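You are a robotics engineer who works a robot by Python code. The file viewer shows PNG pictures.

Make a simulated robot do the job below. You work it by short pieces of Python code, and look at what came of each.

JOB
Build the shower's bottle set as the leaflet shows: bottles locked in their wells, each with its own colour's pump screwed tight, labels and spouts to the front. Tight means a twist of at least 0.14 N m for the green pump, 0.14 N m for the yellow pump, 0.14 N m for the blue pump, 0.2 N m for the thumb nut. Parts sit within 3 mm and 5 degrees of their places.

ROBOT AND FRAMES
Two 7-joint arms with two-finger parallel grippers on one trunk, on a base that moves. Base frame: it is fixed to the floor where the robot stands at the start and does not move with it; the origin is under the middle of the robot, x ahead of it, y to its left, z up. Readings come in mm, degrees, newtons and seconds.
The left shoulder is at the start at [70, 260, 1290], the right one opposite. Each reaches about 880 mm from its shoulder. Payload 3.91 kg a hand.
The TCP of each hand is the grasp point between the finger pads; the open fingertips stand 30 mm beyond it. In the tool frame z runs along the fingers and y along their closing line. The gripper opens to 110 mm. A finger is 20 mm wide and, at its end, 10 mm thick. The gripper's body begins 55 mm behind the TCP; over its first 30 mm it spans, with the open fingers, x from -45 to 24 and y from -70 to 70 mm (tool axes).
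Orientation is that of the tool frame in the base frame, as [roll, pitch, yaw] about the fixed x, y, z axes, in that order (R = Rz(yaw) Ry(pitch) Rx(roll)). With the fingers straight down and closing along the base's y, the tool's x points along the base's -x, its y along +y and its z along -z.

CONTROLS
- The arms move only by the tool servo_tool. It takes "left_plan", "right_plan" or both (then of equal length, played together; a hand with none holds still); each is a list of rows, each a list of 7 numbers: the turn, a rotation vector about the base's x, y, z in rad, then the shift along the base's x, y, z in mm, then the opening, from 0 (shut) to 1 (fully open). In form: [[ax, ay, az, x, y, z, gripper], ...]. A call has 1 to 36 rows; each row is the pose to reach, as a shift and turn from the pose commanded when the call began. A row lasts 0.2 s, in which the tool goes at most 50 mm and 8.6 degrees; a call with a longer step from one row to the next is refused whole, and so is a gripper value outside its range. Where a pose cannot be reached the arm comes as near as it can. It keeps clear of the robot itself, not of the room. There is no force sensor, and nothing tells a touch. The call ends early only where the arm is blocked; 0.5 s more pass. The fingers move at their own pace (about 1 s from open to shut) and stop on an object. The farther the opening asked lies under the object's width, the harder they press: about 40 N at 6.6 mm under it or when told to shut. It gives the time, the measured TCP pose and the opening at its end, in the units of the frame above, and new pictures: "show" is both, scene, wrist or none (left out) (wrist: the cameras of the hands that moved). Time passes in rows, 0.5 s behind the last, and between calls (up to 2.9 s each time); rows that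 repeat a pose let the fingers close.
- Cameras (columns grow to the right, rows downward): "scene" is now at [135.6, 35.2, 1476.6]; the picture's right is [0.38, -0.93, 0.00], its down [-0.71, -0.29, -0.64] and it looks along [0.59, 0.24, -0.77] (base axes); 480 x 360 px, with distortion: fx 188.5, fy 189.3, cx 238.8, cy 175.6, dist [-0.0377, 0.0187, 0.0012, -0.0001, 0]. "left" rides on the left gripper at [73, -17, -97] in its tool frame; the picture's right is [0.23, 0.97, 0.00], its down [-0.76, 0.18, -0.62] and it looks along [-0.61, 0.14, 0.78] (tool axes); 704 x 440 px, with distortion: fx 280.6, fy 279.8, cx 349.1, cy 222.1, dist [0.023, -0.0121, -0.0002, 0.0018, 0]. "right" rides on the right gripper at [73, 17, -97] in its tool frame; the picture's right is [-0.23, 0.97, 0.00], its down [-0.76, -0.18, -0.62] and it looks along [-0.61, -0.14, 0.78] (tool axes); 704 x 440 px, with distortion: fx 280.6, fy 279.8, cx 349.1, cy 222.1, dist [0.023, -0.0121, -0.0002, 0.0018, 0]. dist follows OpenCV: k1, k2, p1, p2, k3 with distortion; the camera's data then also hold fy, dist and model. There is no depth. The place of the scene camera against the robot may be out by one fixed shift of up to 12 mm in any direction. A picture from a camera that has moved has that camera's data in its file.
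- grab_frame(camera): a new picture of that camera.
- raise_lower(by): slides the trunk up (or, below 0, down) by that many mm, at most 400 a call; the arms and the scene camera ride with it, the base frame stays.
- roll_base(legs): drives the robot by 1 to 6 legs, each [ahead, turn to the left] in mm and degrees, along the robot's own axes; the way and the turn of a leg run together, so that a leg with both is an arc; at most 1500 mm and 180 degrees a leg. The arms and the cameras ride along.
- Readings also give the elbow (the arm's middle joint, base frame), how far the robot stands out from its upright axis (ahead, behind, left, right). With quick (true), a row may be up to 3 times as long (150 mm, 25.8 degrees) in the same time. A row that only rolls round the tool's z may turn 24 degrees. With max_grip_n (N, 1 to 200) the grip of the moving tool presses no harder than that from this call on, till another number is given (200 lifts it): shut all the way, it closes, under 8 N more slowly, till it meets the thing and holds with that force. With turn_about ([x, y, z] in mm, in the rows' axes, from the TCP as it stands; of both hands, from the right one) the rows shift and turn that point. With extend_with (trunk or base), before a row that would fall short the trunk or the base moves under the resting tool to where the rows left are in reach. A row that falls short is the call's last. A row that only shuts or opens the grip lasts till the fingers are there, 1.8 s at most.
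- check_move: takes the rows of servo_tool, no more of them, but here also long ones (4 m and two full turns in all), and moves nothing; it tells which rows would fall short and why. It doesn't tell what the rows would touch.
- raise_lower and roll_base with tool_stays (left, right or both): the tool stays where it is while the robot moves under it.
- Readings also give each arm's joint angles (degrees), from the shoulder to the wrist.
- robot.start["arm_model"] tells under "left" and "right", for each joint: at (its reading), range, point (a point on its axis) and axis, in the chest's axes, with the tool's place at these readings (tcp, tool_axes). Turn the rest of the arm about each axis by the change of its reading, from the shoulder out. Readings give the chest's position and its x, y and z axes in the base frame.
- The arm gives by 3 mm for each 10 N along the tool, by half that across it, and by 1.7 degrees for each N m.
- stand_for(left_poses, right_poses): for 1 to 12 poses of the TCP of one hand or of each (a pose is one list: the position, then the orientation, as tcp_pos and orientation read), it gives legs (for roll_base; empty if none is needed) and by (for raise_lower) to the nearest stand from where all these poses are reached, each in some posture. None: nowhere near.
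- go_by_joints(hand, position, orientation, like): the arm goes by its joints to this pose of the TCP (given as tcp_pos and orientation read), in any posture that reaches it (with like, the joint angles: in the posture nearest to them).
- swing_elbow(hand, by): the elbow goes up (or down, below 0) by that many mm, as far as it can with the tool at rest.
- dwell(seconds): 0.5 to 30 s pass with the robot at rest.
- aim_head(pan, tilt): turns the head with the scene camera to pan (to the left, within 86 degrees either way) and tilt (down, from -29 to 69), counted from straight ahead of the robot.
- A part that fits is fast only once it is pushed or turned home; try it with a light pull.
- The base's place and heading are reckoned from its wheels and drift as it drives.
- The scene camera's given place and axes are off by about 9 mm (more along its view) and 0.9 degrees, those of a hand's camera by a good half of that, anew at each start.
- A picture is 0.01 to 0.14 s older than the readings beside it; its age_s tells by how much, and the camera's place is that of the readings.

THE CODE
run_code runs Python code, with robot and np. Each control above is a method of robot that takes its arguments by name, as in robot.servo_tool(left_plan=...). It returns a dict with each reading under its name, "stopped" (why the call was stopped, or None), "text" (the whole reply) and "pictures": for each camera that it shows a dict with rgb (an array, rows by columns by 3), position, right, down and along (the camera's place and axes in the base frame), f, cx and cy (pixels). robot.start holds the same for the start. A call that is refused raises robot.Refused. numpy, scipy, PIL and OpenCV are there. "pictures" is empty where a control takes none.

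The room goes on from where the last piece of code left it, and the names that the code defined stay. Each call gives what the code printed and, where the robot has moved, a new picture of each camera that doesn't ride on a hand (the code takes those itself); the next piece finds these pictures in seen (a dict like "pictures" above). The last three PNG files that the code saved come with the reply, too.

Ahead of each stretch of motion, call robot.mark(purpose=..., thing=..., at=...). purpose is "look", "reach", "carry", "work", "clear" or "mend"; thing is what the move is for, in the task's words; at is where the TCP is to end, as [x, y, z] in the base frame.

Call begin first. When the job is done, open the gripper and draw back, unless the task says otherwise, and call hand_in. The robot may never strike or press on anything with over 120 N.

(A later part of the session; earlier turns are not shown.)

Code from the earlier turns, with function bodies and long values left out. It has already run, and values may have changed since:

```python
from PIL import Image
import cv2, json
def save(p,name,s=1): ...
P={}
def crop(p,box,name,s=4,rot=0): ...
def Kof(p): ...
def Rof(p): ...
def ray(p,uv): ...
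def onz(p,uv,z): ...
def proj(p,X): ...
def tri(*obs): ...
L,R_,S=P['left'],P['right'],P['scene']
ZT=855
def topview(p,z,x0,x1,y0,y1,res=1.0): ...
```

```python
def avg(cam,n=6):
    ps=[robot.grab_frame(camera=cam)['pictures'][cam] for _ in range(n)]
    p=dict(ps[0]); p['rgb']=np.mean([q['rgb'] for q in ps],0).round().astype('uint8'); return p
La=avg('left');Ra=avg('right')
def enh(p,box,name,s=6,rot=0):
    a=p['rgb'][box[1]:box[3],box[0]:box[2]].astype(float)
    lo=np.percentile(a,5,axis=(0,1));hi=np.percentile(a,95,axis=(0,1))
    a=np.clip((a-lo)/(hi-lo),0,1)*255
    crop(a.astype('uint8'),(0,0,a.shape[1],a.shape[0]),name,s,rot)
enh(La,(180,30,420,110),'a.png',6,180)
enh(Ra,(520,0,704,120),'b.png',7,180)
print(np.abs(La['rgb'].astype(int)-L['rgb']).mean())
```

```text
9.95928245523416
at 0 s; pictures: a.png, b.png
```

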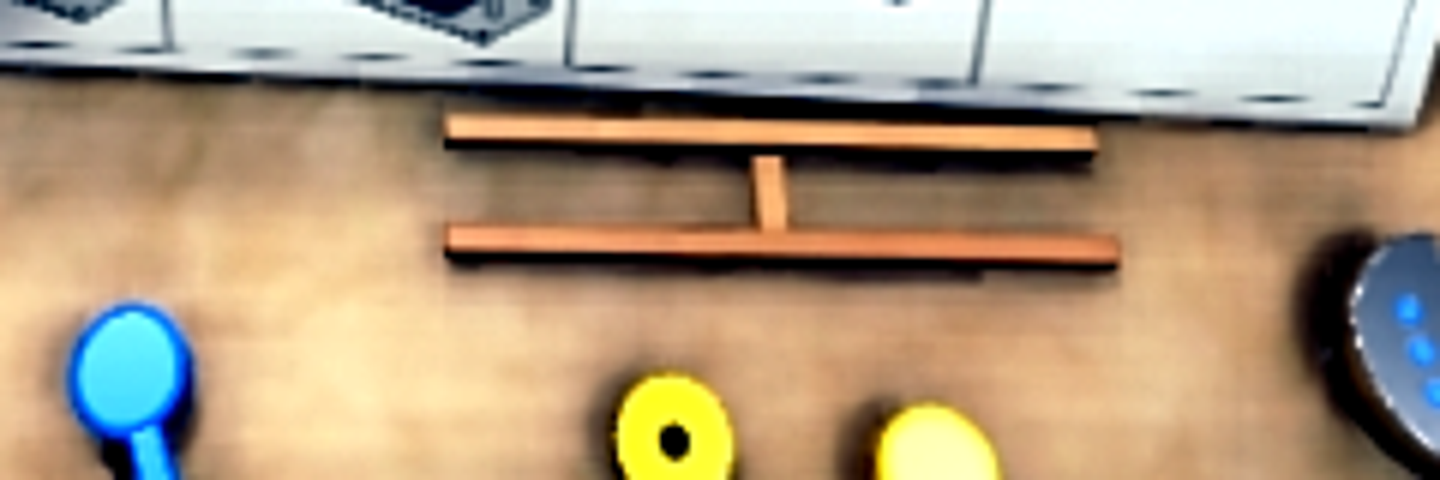

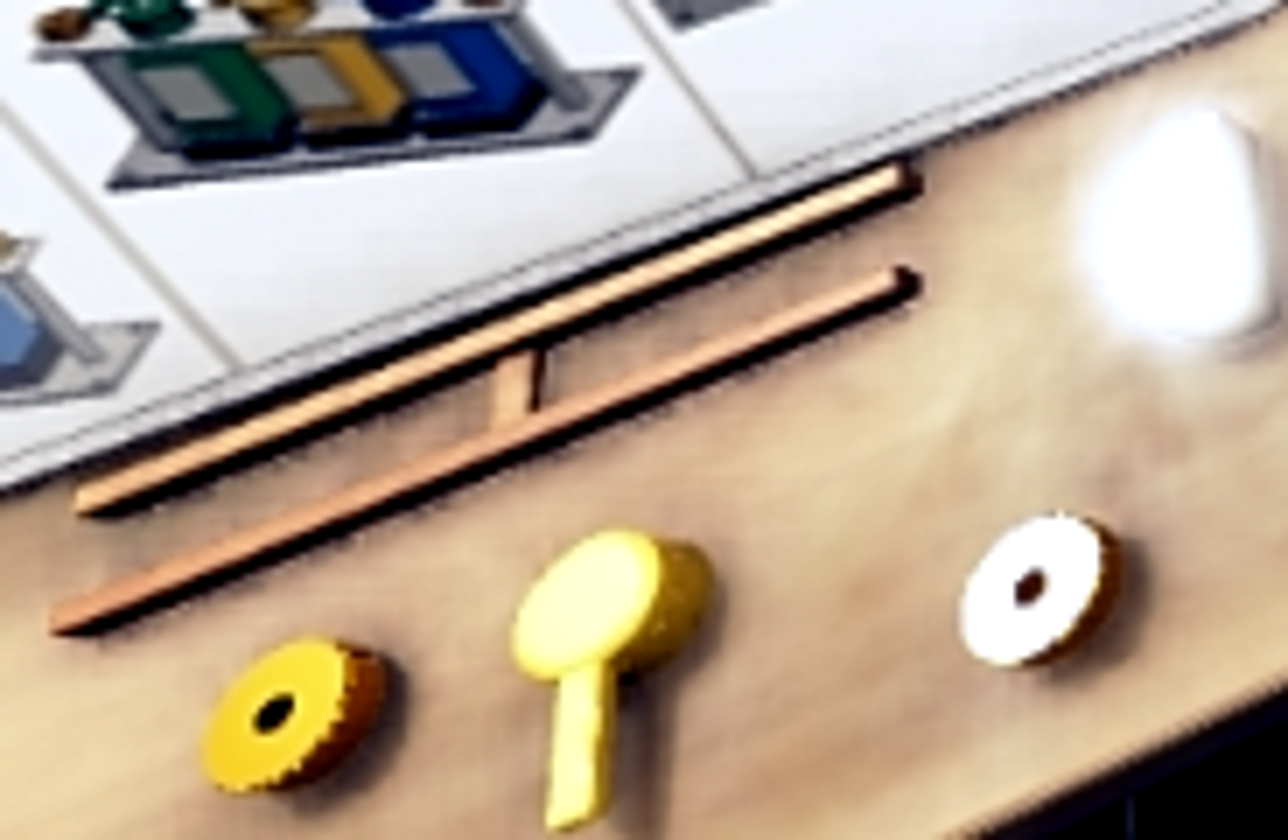

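```python
robot.mark(purpose='look',thing='lock bar and the left end of the table',at=[378,519,1222])
r=robot.aim_head(pan=80,tilt=40)
S1=avg('scene',4); save(S1,'a.png',3)
print(r['text'])
```

```text
time_s: 1.7
left_tcp_pos: [378.4, 519.0, 1222.4]
left_orientation: [-180.0, 0.1, 180.0]
left_opening: 110.1
left_joint angles: [-7.0, 133.6, 0.9, 114.0, -62.2, 35.5, 126.3]
left_elbow: [133.6, 535.1, 1548.0]
right_tcp_pos: [316.9, 14.4, 1264.3]
right_orientation: [180.0, 0.0, 180.0]
right_opening: 109.9
right_joint angles: [131.7, 0.8, -83.1, 117.2, -73.7, 39.6, -144.9]
right_elbow: [352.0, -233.5, 1546.7]
trunk travel left (down, up): [-800.0, 140.0]
robot x, y, heading: [0.0, 0.7, -0.1]
stands out: [433.0, 284.0, 614.0, 323.0]
chest position: [0.8, 2.0, 1289.5]
chest axes: [[1.0, 0.0, -0.0001], [0.0, 1.0, -0.0002], [0.0001, 0.0002, 1.0]]
head pan, tilt: [79.9, 40.0]
at 2 s; pictures: scene, a.png
```

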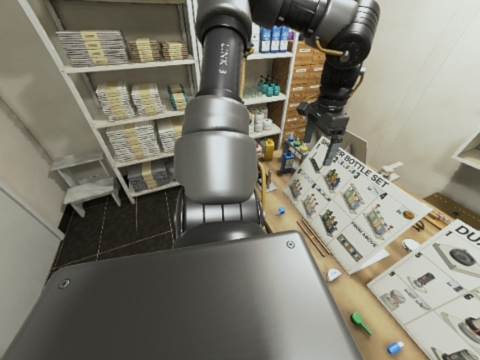

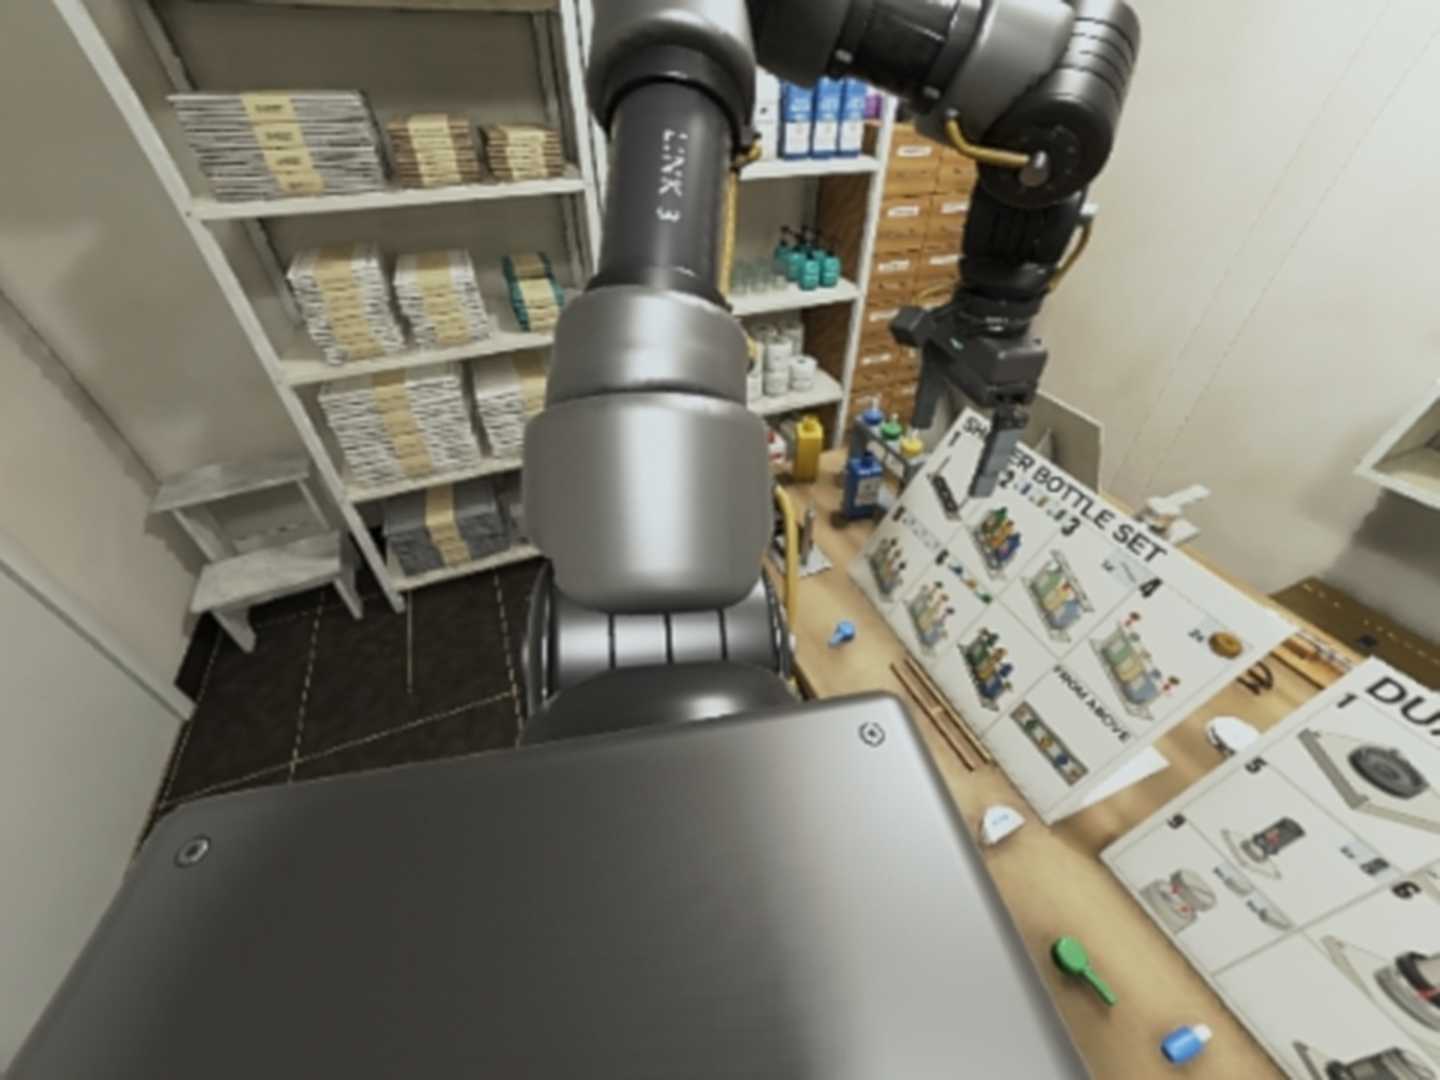

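```python
print({k:v for k,v in S1.items() if k!='rgb'})
crop(S1,(370,170,480,280),'a.png',12)
for n,uv in dict(wood=(1310,660),ring=(1255,685),white=(1230,740),shelfL=(400,605),stool=(250,650),door=(190,715)).items():
    print(n,onz(S1,np.array(uv)/3,ZT),onz(S1,np.array(uv)/3,0))
robot.mark(purpose='look',thing='green bottle and the right end of the table',at=[317,14,1264])
r=robot.aim_head(pan=-45,tilt=40)
S2=avg('scene',4); save(S2,'b.png',3)
print({k:v for k,v in S2.items() if k!='rgb'})
```

```text
{'position': array([  68.4,  102.7, 1494.7]), 'right': array([ 1. , -0.2, -0. ]), 'down': array([-0.1, -0.6, -0.8]), 'along': array([ 0.1,  0.8, -0.6]), 'f': 188.5, 'cx': 238.8, 'cy': 175.6, 'fy': 189.3, 'dist': array([-0.,  0.,  0., -0.,  0.]), 'model': 'radial', 'age_s': 0.09}
wood [967.4 425.5 855. ] [2169.1  856.9    0. ]
ring [855.3 404.  855. ] [1907.1  806.8    0. ]
white [753.7 342.4 855. ] [1669.7  662.8    0. ]
shelfL [-305.6  755.5  855. ] [-805.5 1628.     0. ]
stool [-496.7  702.8  855. ] [-1252.  1505.     0.]
door [-526.2  604.6  855. ] [-1320.9  1275.4     0. ]
{'position': array([ 123.8,  -73.1, 1494.7]), 'right': array([-0.7, -0.7,  0. ]), 'down': array([-0.5,  0.5, -0.8]), 'along': array([ 0.5, -0.5, -0.6]), 'f': 188.5, 'cx': 238.8, 'cy': 175.6, 'fy': 189.3, 'dist': array([-0.,  0.,  0., -0.,  0.]), 'model': 'radial', 'age_s': 0.101}
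at 4 s; pictures: scene, a.png, b.png
```

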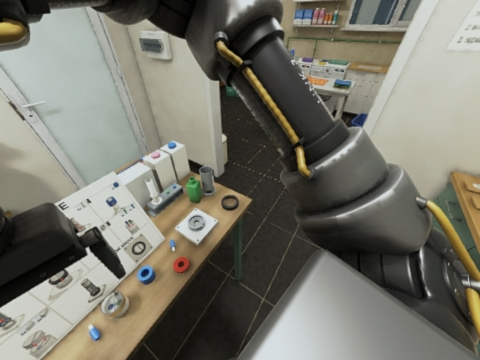

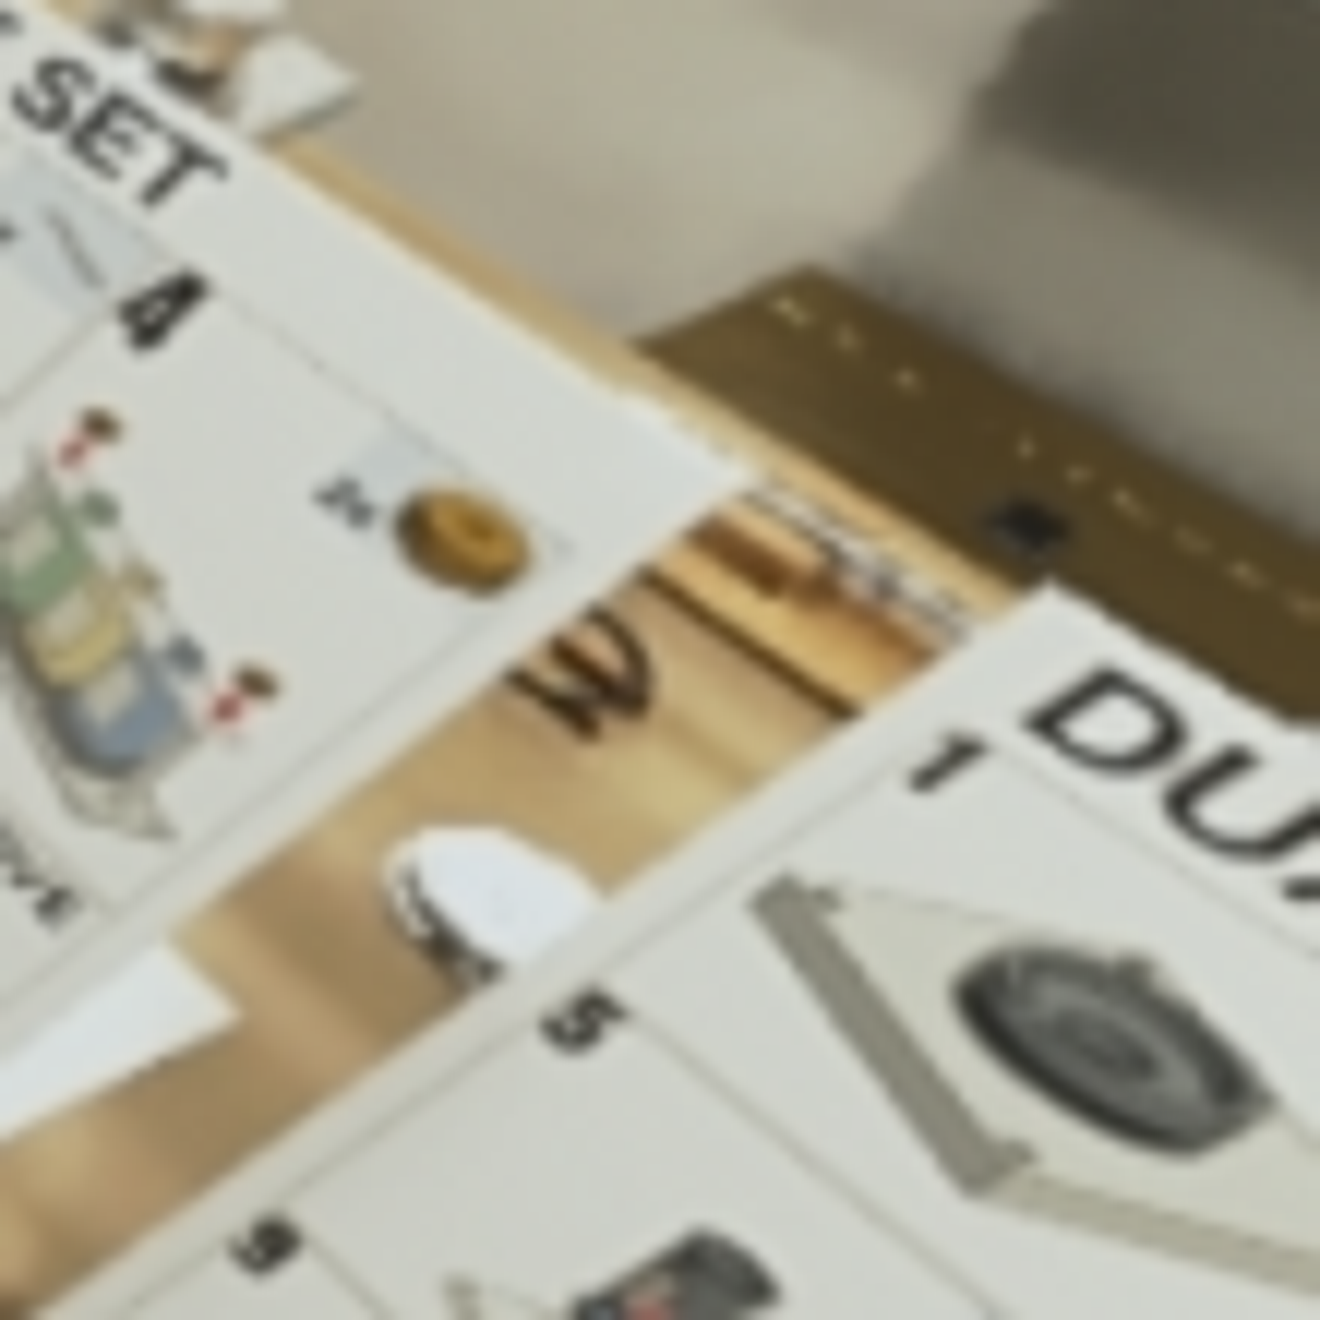

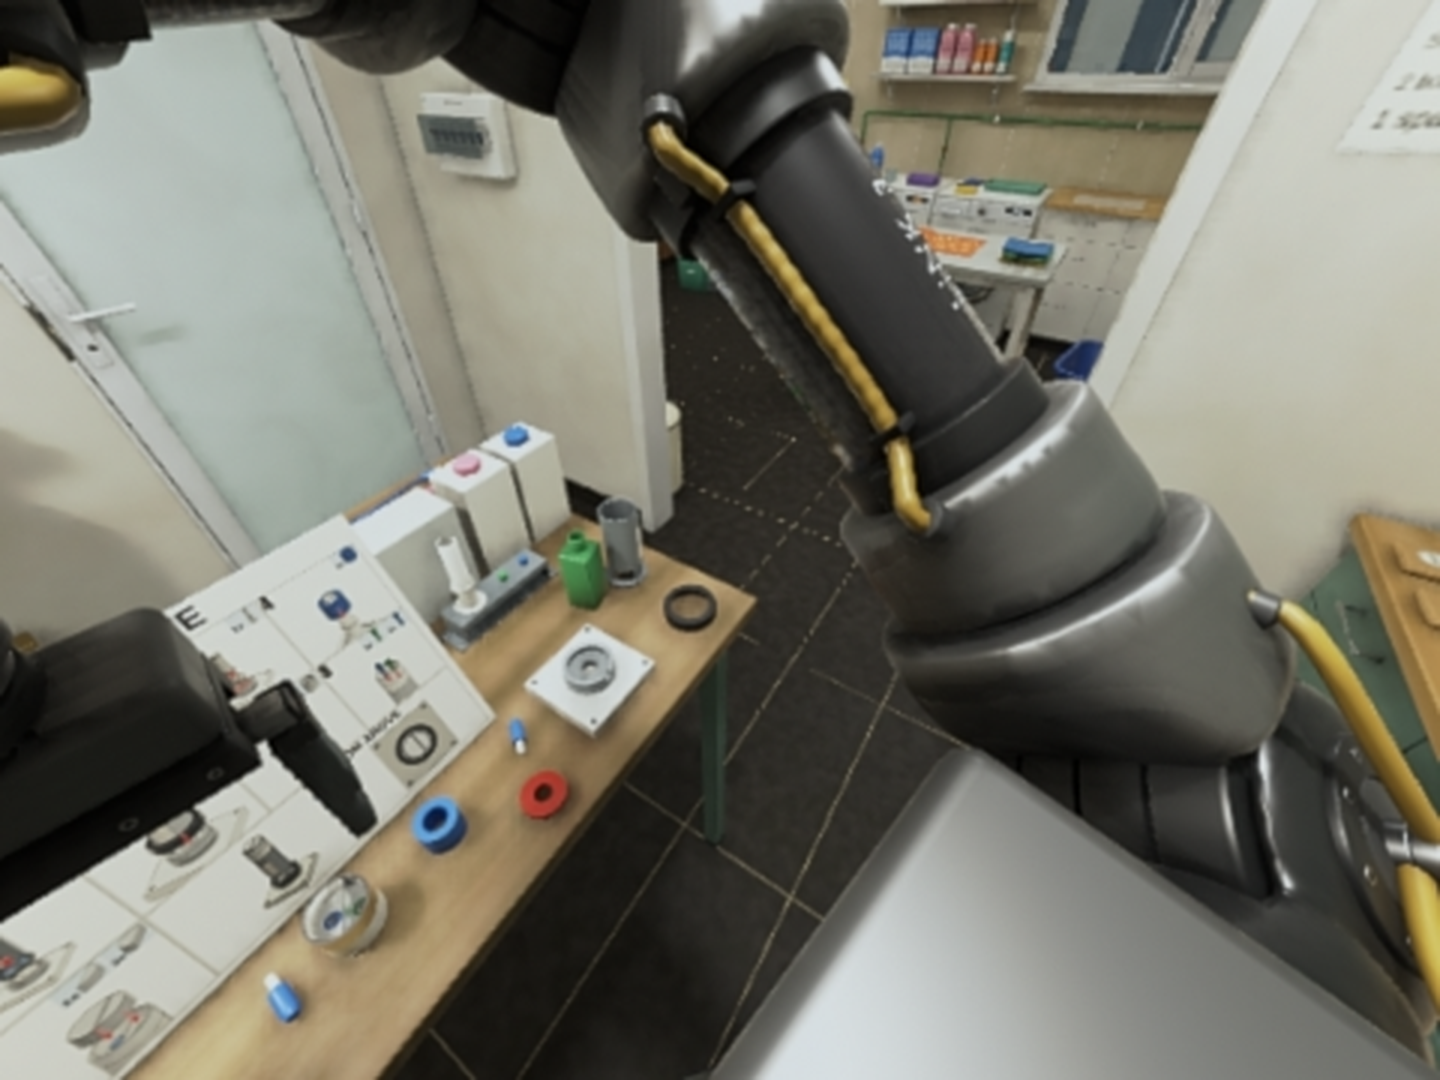

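```python
np.set_printoptions(precision=2,suppress=True,linewidth=150)
th=np.arctan2(496.5-167.1,977.2+535.8); print(np.degrees(th))
V=np.array([np.cos(th),np.sin(th)]);U=np.array([-np.sin(th),np.cos(th)])
def vu(X): return np.array([X[:2]@V,X[:2]@U,X[2]])
for n,uv in dict(post=(660,530),post2=(620,520),corner=(575,490),leg=(716,843),bin=(675,490),cab=(1270,620)).items():
    print(n,vu(onz(S2,np.array(uv)/3,0)))
for n,uv in dict(tcorner=(757,598),cabtop=(1352,520),cabtop2=(1440,740),green=(590,608),far=(345,510)).items():
    print(n,vu(onz(S2,np.array(uv)/3,ZT)))
for n,uv in dict(leg=(992,893),legL=(397,775),wallfloor=(1290,572),wallfloor2=(1440,520),far=(730,305)).items():
    print(n,vu(onz(S,np.array(uv)/3,0)))
for n,uv in dict(shelfL=(400,605),stool=(250,650),door=(190,715),door2=(150,830),far=(1310,578),far2=(1440,640),shelf2=(540,560)).items():
    print(n,vu(onz(S1,np.array(uv)/3,0)))
print('green neck',tri((S,(1235/3,568/3)),(S2,(577/3,537/3))))
print('corner',tri((S,(1388/3,836/3)),(S2,(757/3,598/3))))
print('right cam');
for n,uv in dict(a=(115,222),b=(0,270),c=(0,120),leg=(513,210)).items():
    print(n,vu(onz(R_,np.array(uv)/2,0)))
crop(S2,(130,120,270,260),'a.png',9)
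```

```text
12.282380947075476
post [ 1251.26 -1453.19     0.  ]
post2 [ 1430.7  -1414.09     0.  ]
corner [ 1737.42 -1467.24     0.  ]
leg [ 411.19 -571.83    0.  ]
bin [ 1361.12 -1708.6      0.  ]
cab [ -831.35 -2222.37     0.  ]
tcorner [ 373.97 -630.22  855.  ]
cabtop [ -444.05 -1383.68   855.  ]
cabtop2 [-444.44 -880.27  855.  ]
green [ 575.22 -476.29  855.  ]
far [1121.42 -407.87  855.  ]
leg [ 405.6  -573.07    0.  ]
legL [407.46 866.7    0.  ]
wallfloor [ 1474.11 -1645.34     0.  ]
wallfloor2 [ 1803.54 -2245.96     0.  ]
far [2766.76  395.21    0.  ]
shelfL [-440.79 1762.07    0.  ]
stool [-903.22 1736.87    0.  ]
door [-1019.35  1527.19     0.  ]
door2 [-1016.92  1179.12     0.  ]
far [2727.75  604.42    0.  ]
far2 [2787.98  269.8     0.  ]
shelf2 [  61.29 1806.71    0.  ]
green neck (array([ 657.13, -343.31,  998.43]), [1.2, 1.2])
corner (array([ 495.73, -532.93,  858.86]), [1.3, 1.3])
right cam
a [   35.24 -1436.93     0.  ]
b [  -20.6  -1817.69     0.  ]
c [ -211.68 -1451.78     0.  ]
leg [ 413.59 -576.55    0.  ]
at 4 s; pictures: a.png
```

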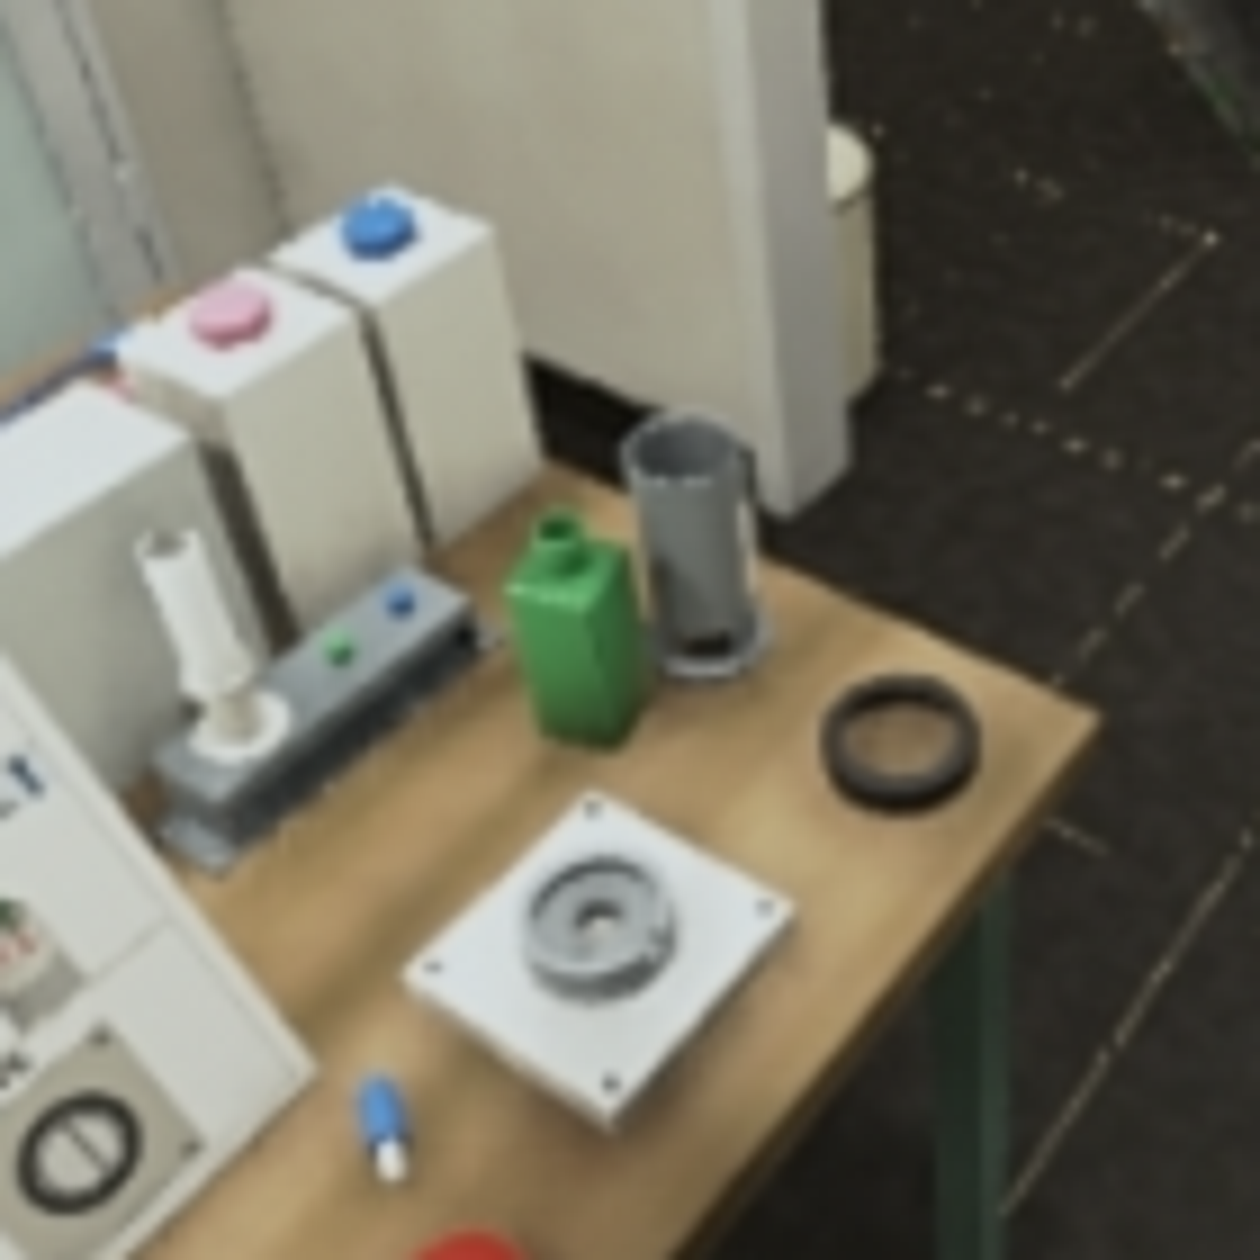

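```python
def cpx(x,y,box,s,rot=0):
    # pixel in a crop -> pixel in the picture (centre convention)
    w=(box[2]-box[0])*s;h=(box[3]-box[1])*s
    if rot==180: x=w-x;y=h-y
    return (box[0]+x/s-0.5,box[1]+y/s-0.5)
B=(460,0,704,280)
f=lambda x,y:cpx(x,y,B,5,180)
for n,(x,y,z) in dict(p1=(215,932,861),p2=(1141,945,861),p3=(1047,1283,861),p4=(14,1252,861),
   w1a=(268,968,878),w1b=(455,970,878),w1c=(330,1190,878),w1d=(133,1187,878),
   w2a=(503,972,878),w2b=(693,977,878),w2c=(592,1197,878),w2d=(385,1195,878),
   w3a=(745,977,878),w3b=(938,980,878),w3c=(855,1205,878),w3d=(642,1203,878),post=(1005,1100,861),
   y1=(600,648,857),y2=(487,762,857),b1=(1030,560,857),b2=(958,665,857),b3=(852,648,857),
   ys1=(300,448,972),ys2=(385,500,972),ys3=(222,628,972),ys4=(130,565,972),yn=(180,485,998),
   bs1=(895,395,972),bs2=(805,518,972),bs3=(670,492,972),bn=(738,398,998)).items():
    print(n,vu(onz(L,f(x,y),z)))
print('stud',tri((L,f(770,1005)),(S,(230/3,510/3))))
print('bneck',tri((L,f(738,398)),(S,(256/3,418/3)),(S1,(866/3,455/3))))
print('yneck',tri((L,f(180,485)),(S,(155/3,423/3)),(S1,(808/3,420/3))))
print('gpump',tri((L,f(705,180)),(S,(264/3,374/3)),(S1,(890/3,428/3))))
```

```text
p1 [512.2 900.5 861. ]
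p2 [511.93 619.88 861.  ]
p3 [428.85 619.74 861.  ]
p4 [429.26 901.11 861.  ]
w1a [498.86 860.84 878.  ]
w1b [499.32 806.59 878.  ]
w1c [445.15 808.16 878.  ]
w1d [444.19 861.67 878.  ]
w2a [498.99 792.54 878.  ]
w2b [498.34 737.69 878.  ]
w2c [444.98 738.   878.  ]
w2d [444.38 792.83 878.  ]
w3a [498.49 722.91 878.  ]
w3b [498.2  667.73 878.  ]
w3c [444.09 668.38 878.  ]
w3d [443.85 724.21 878.  ]
post [470.92 645.99 861.  ]
y1 [606.74 835.9  857.  ]
y2 [566.74 851.57 857.  ]
b1 [641.91 700.18 857.  ]
b2 [601.76 710.88 857.  ]
b3 [607.61 749.6  857.  ]
ys1 [615.95 852.15 972.  ]
ys2 [599.38 817.25 972.  ]
ys3 [560.63 836.18 972.  ]
ys4 [578.36 874.03 972.  ]
yn [588.43 844.34 998.  ]
bs1 [636.37 690.59 972.  ]
bs2 [595.09 698.65 972.  ]
bs3 [602.9  739.73 972.  ]
bn [617.51 712.8  998.  ]
stud (array([321.34, 732.72, 980.42]), [1.7, 1.7])
bneck (array([454.49, 843.72, 982.75]), [4.2, 3.4, 1.9])
yneck (array([403.33, 999.27, 964.49]), [2.4, 1.7, 0.8])
gpump (array([ 515.64,  890.14, 1000.23]), [3.1, 0.8, 2.8])
at 4 s; pictures: none, as the robot has not moved
```

```python
B2=(130,120,270,260); f2=lambda x,y:cpx(x,y,B2,9)
for n,(x,y,z) in dict(b1=(540,735,857),b2=(620,745,857),b3=(648,690,857),s1=(508,590,960),s2=(590,597,960),s3=(632,545,960),neck=(560,525,985),tubebase=(708,640,860)).items():
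    print(n,vu(onz(S2,f2(x,y),z)))
B3=(320,110,480,290); f3=lambda x,y:cpx(x,y,B3,7)
for n,(x,y,z) in dict(b0=(420,657,857),b1=(475,725,857),s0=(540,545,960),s1=(597,618,960),s2=(683,607,960),neck=(645,552,985),tubebase=(645,725,860)).items():
    print(n,vu(onz(S,f3(x,y),z)))
X,e=tri((S,f3(838,595)),(S2,f2(683,447)));print('tube top',vu(X),e)
X,e=tri((S,f3(645,552)),(S2,f2(560,525)));print('neck',vu(X),e)
X,e=tri((S,f3(733,205)),(S2,f2(378,222)));print('can',vu(X),e)
X,e=tri((S,cpx(330,100,(160,85,250,145),14)),(S1,(1198/3,490/3)));print('tap',vu(X),e)
```

```text
b1 [ 607.34 -464.11  857.  ]
b2 [ 568.79 -481.08  857.  ]
b3 [ 582.24 -517.43  857.  ]
s1 [ 602.43 -462.57  960.  ]
s2 [ 567.08 -479.74  960.  ]
s3 [ 575.12 -517.53  960.  ]
neck [ 590.59 -490.35  985.  ]
tubebase [ 577.5  -560.51  860.  ]
b0 [ 600.48 -464.67  857.  ]
b1 [ 561.24 -481.44  857.  ]
s0 [ 601.66 -464.58  960.  ]
s1 [ 560.95 -476.15  960.  ]
s2 [ 574.74 -519.07  960.  ]
neck [ 583.63 -489.2   985.  ]
tubebase [ 574.82 -568.74  860.  ]
tube top [ 559.9  -546.44 1003.73] [2.5, 2.5]
neck [ 576.76 -480.1   996.12] [2.4, 2.4]
can [ 784.83 -572.07 1040.93] [1.6, 1.6]
tap [ 893.46  387.95 1070.45] [4.6, 4.6]
at 4 s; pictures: none, as the robot has not moved
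```

```python
def W(v,u,z): return np.array([*(v*V+u*U),z])
def pose(r): 
    x,y,h=r['robot x, y, heading']; return vu(np.array([x,y,0]))[:2],h-np.degrees(th)
robot.mark(purpose='reach',thing='green bottle',at=list(W(578,-461,1222)))
r=robot.aim_head(pan=40,tilt=48)
r=robot.roll_base(legs=[[0,-77.6],[780,0],[314,90]])
print(r['text']);print(pose(r))
S3=avg('scene',4);L3=avg('left',3)
save(S3,'a.png',3);save(L3,'b.png',2)
```

```text
time_s: 17.9
left_tcp_pos: [675.0, -323.3, 1221.9]
left_orientation: [-180.0, 0.1, -167.0]
left_opening: 110.1
left_joint angles: [-7.0, 133.6, 0.9, 114.0, -62.2, 35.5, 126.2]
left_elbow: [433.5, -367.4, 1545.6]
right_tcp_pos: [730.1, -828.5, 1263.9]
right_orientation: [-179.9, -0.1, -167.1]
right_opening: 109.9
right_joint angles: [131.7, 0.7, -83.0, 117.2, -73.7, 39.5, -144.9]
right_elbow: [815.9, -1066.3, 1541.6]
trunk travel left (down, up): [-800.0, 140.0]
robot x, y, heading: [425.5, -914.3, 12.9]
stands out: [433.0, 284.0, 615.0, 323.0]
chest position: [423.6, -914.9, 1290.3]
chest axes: [[0.9745, 0.2246, -0.0003], [-0.2246, 0.9745, -0.0007], [0.0002, 0.0007, 1.0]]
head pan, tilt: [40.0, 48.1]
cut short: leg 3
(array([ 221.26, -983.89]), np.float64(0.6176190529245247))
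at 18 s; pictures: scene, a.png, b.png
```

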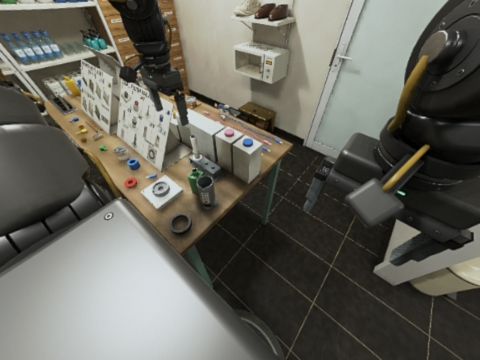

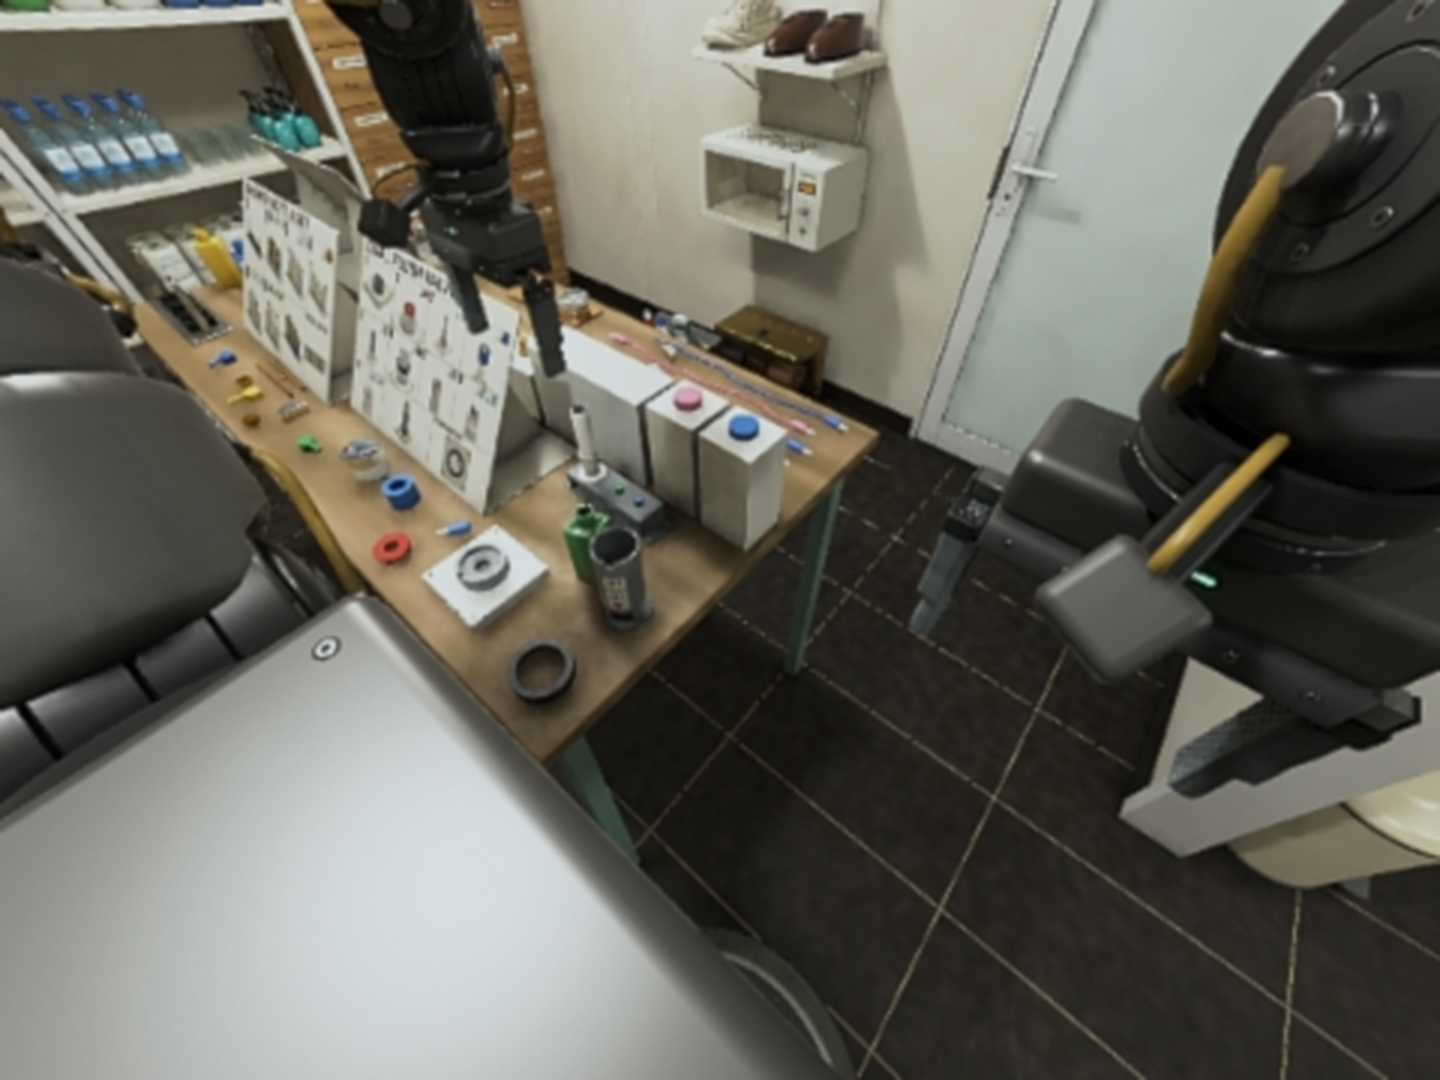

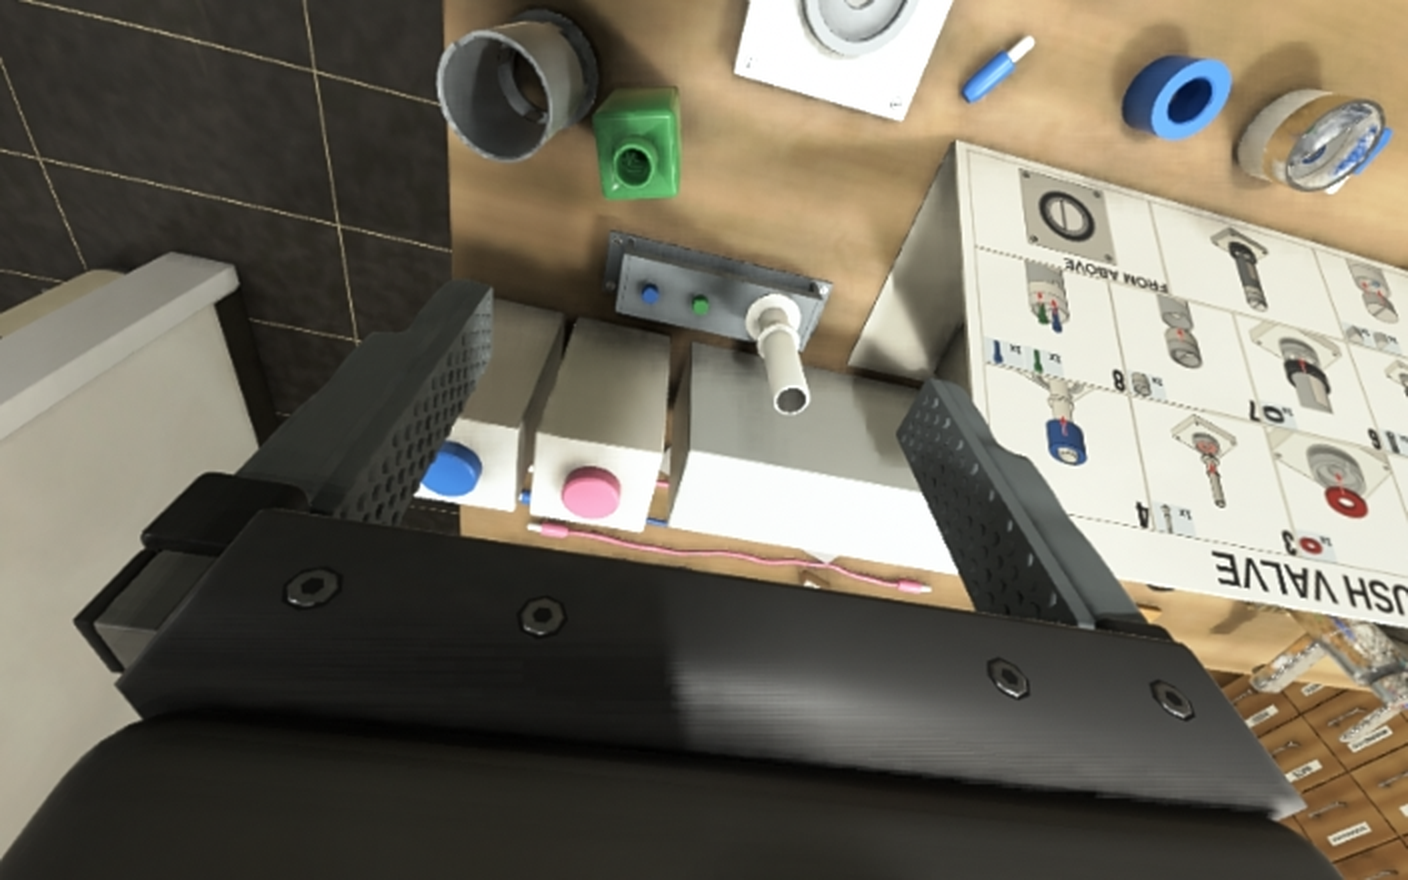

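```python
print(r['stopped'],[k for k in r.keys()])
crop(S3,(175,155,230,215),'a.png',18)
crop(L3,(270,20,360,110),'b.png',12)
crop(S3,(150,70,300,160),'c.png',10)
print(vu(onz(S3,(545/3,762/3),857)),vu(onz(S3,(878/3,435/3),857)))
for n,uv in dict(post=(1120,810),post2=(1185,855),box=(815,400),doorL=(910,435),drawer=(570,285)).items():
    print(n,vu(onz(S3,np.array(uv)/3,0)))
```

```text
None ['stopped', 'text', 'time_s', 'left_tcp_pos', 'left_orientation', 'left_opening', 'left_joint angles', 'left_elbow', 'right_tcp_pos', 'right_orientation', 'right_opening', 'right_joint angles', 'right_elbow', 'trunk travel left (down, up)', 'robot x, y, heading', 'stands out', 'chest position', 'chest axes', 'head pan, tilt', 'cut short', 'pictures']
[ 386.85 -637.84  857.  ] [1113.04 -630.56  857.  ]
post [ 1292.02 -1415.53     0.  ]
post2 [ 1287.48 -1559.34     0.  ]
box [2202.97  102.09    0.  ]
doorL [2259.19 -332.36    0.  ]
drawer [2217.86 1804.15    0.  ]
at 18 s; pictures: a.png, b.png, c.png
```

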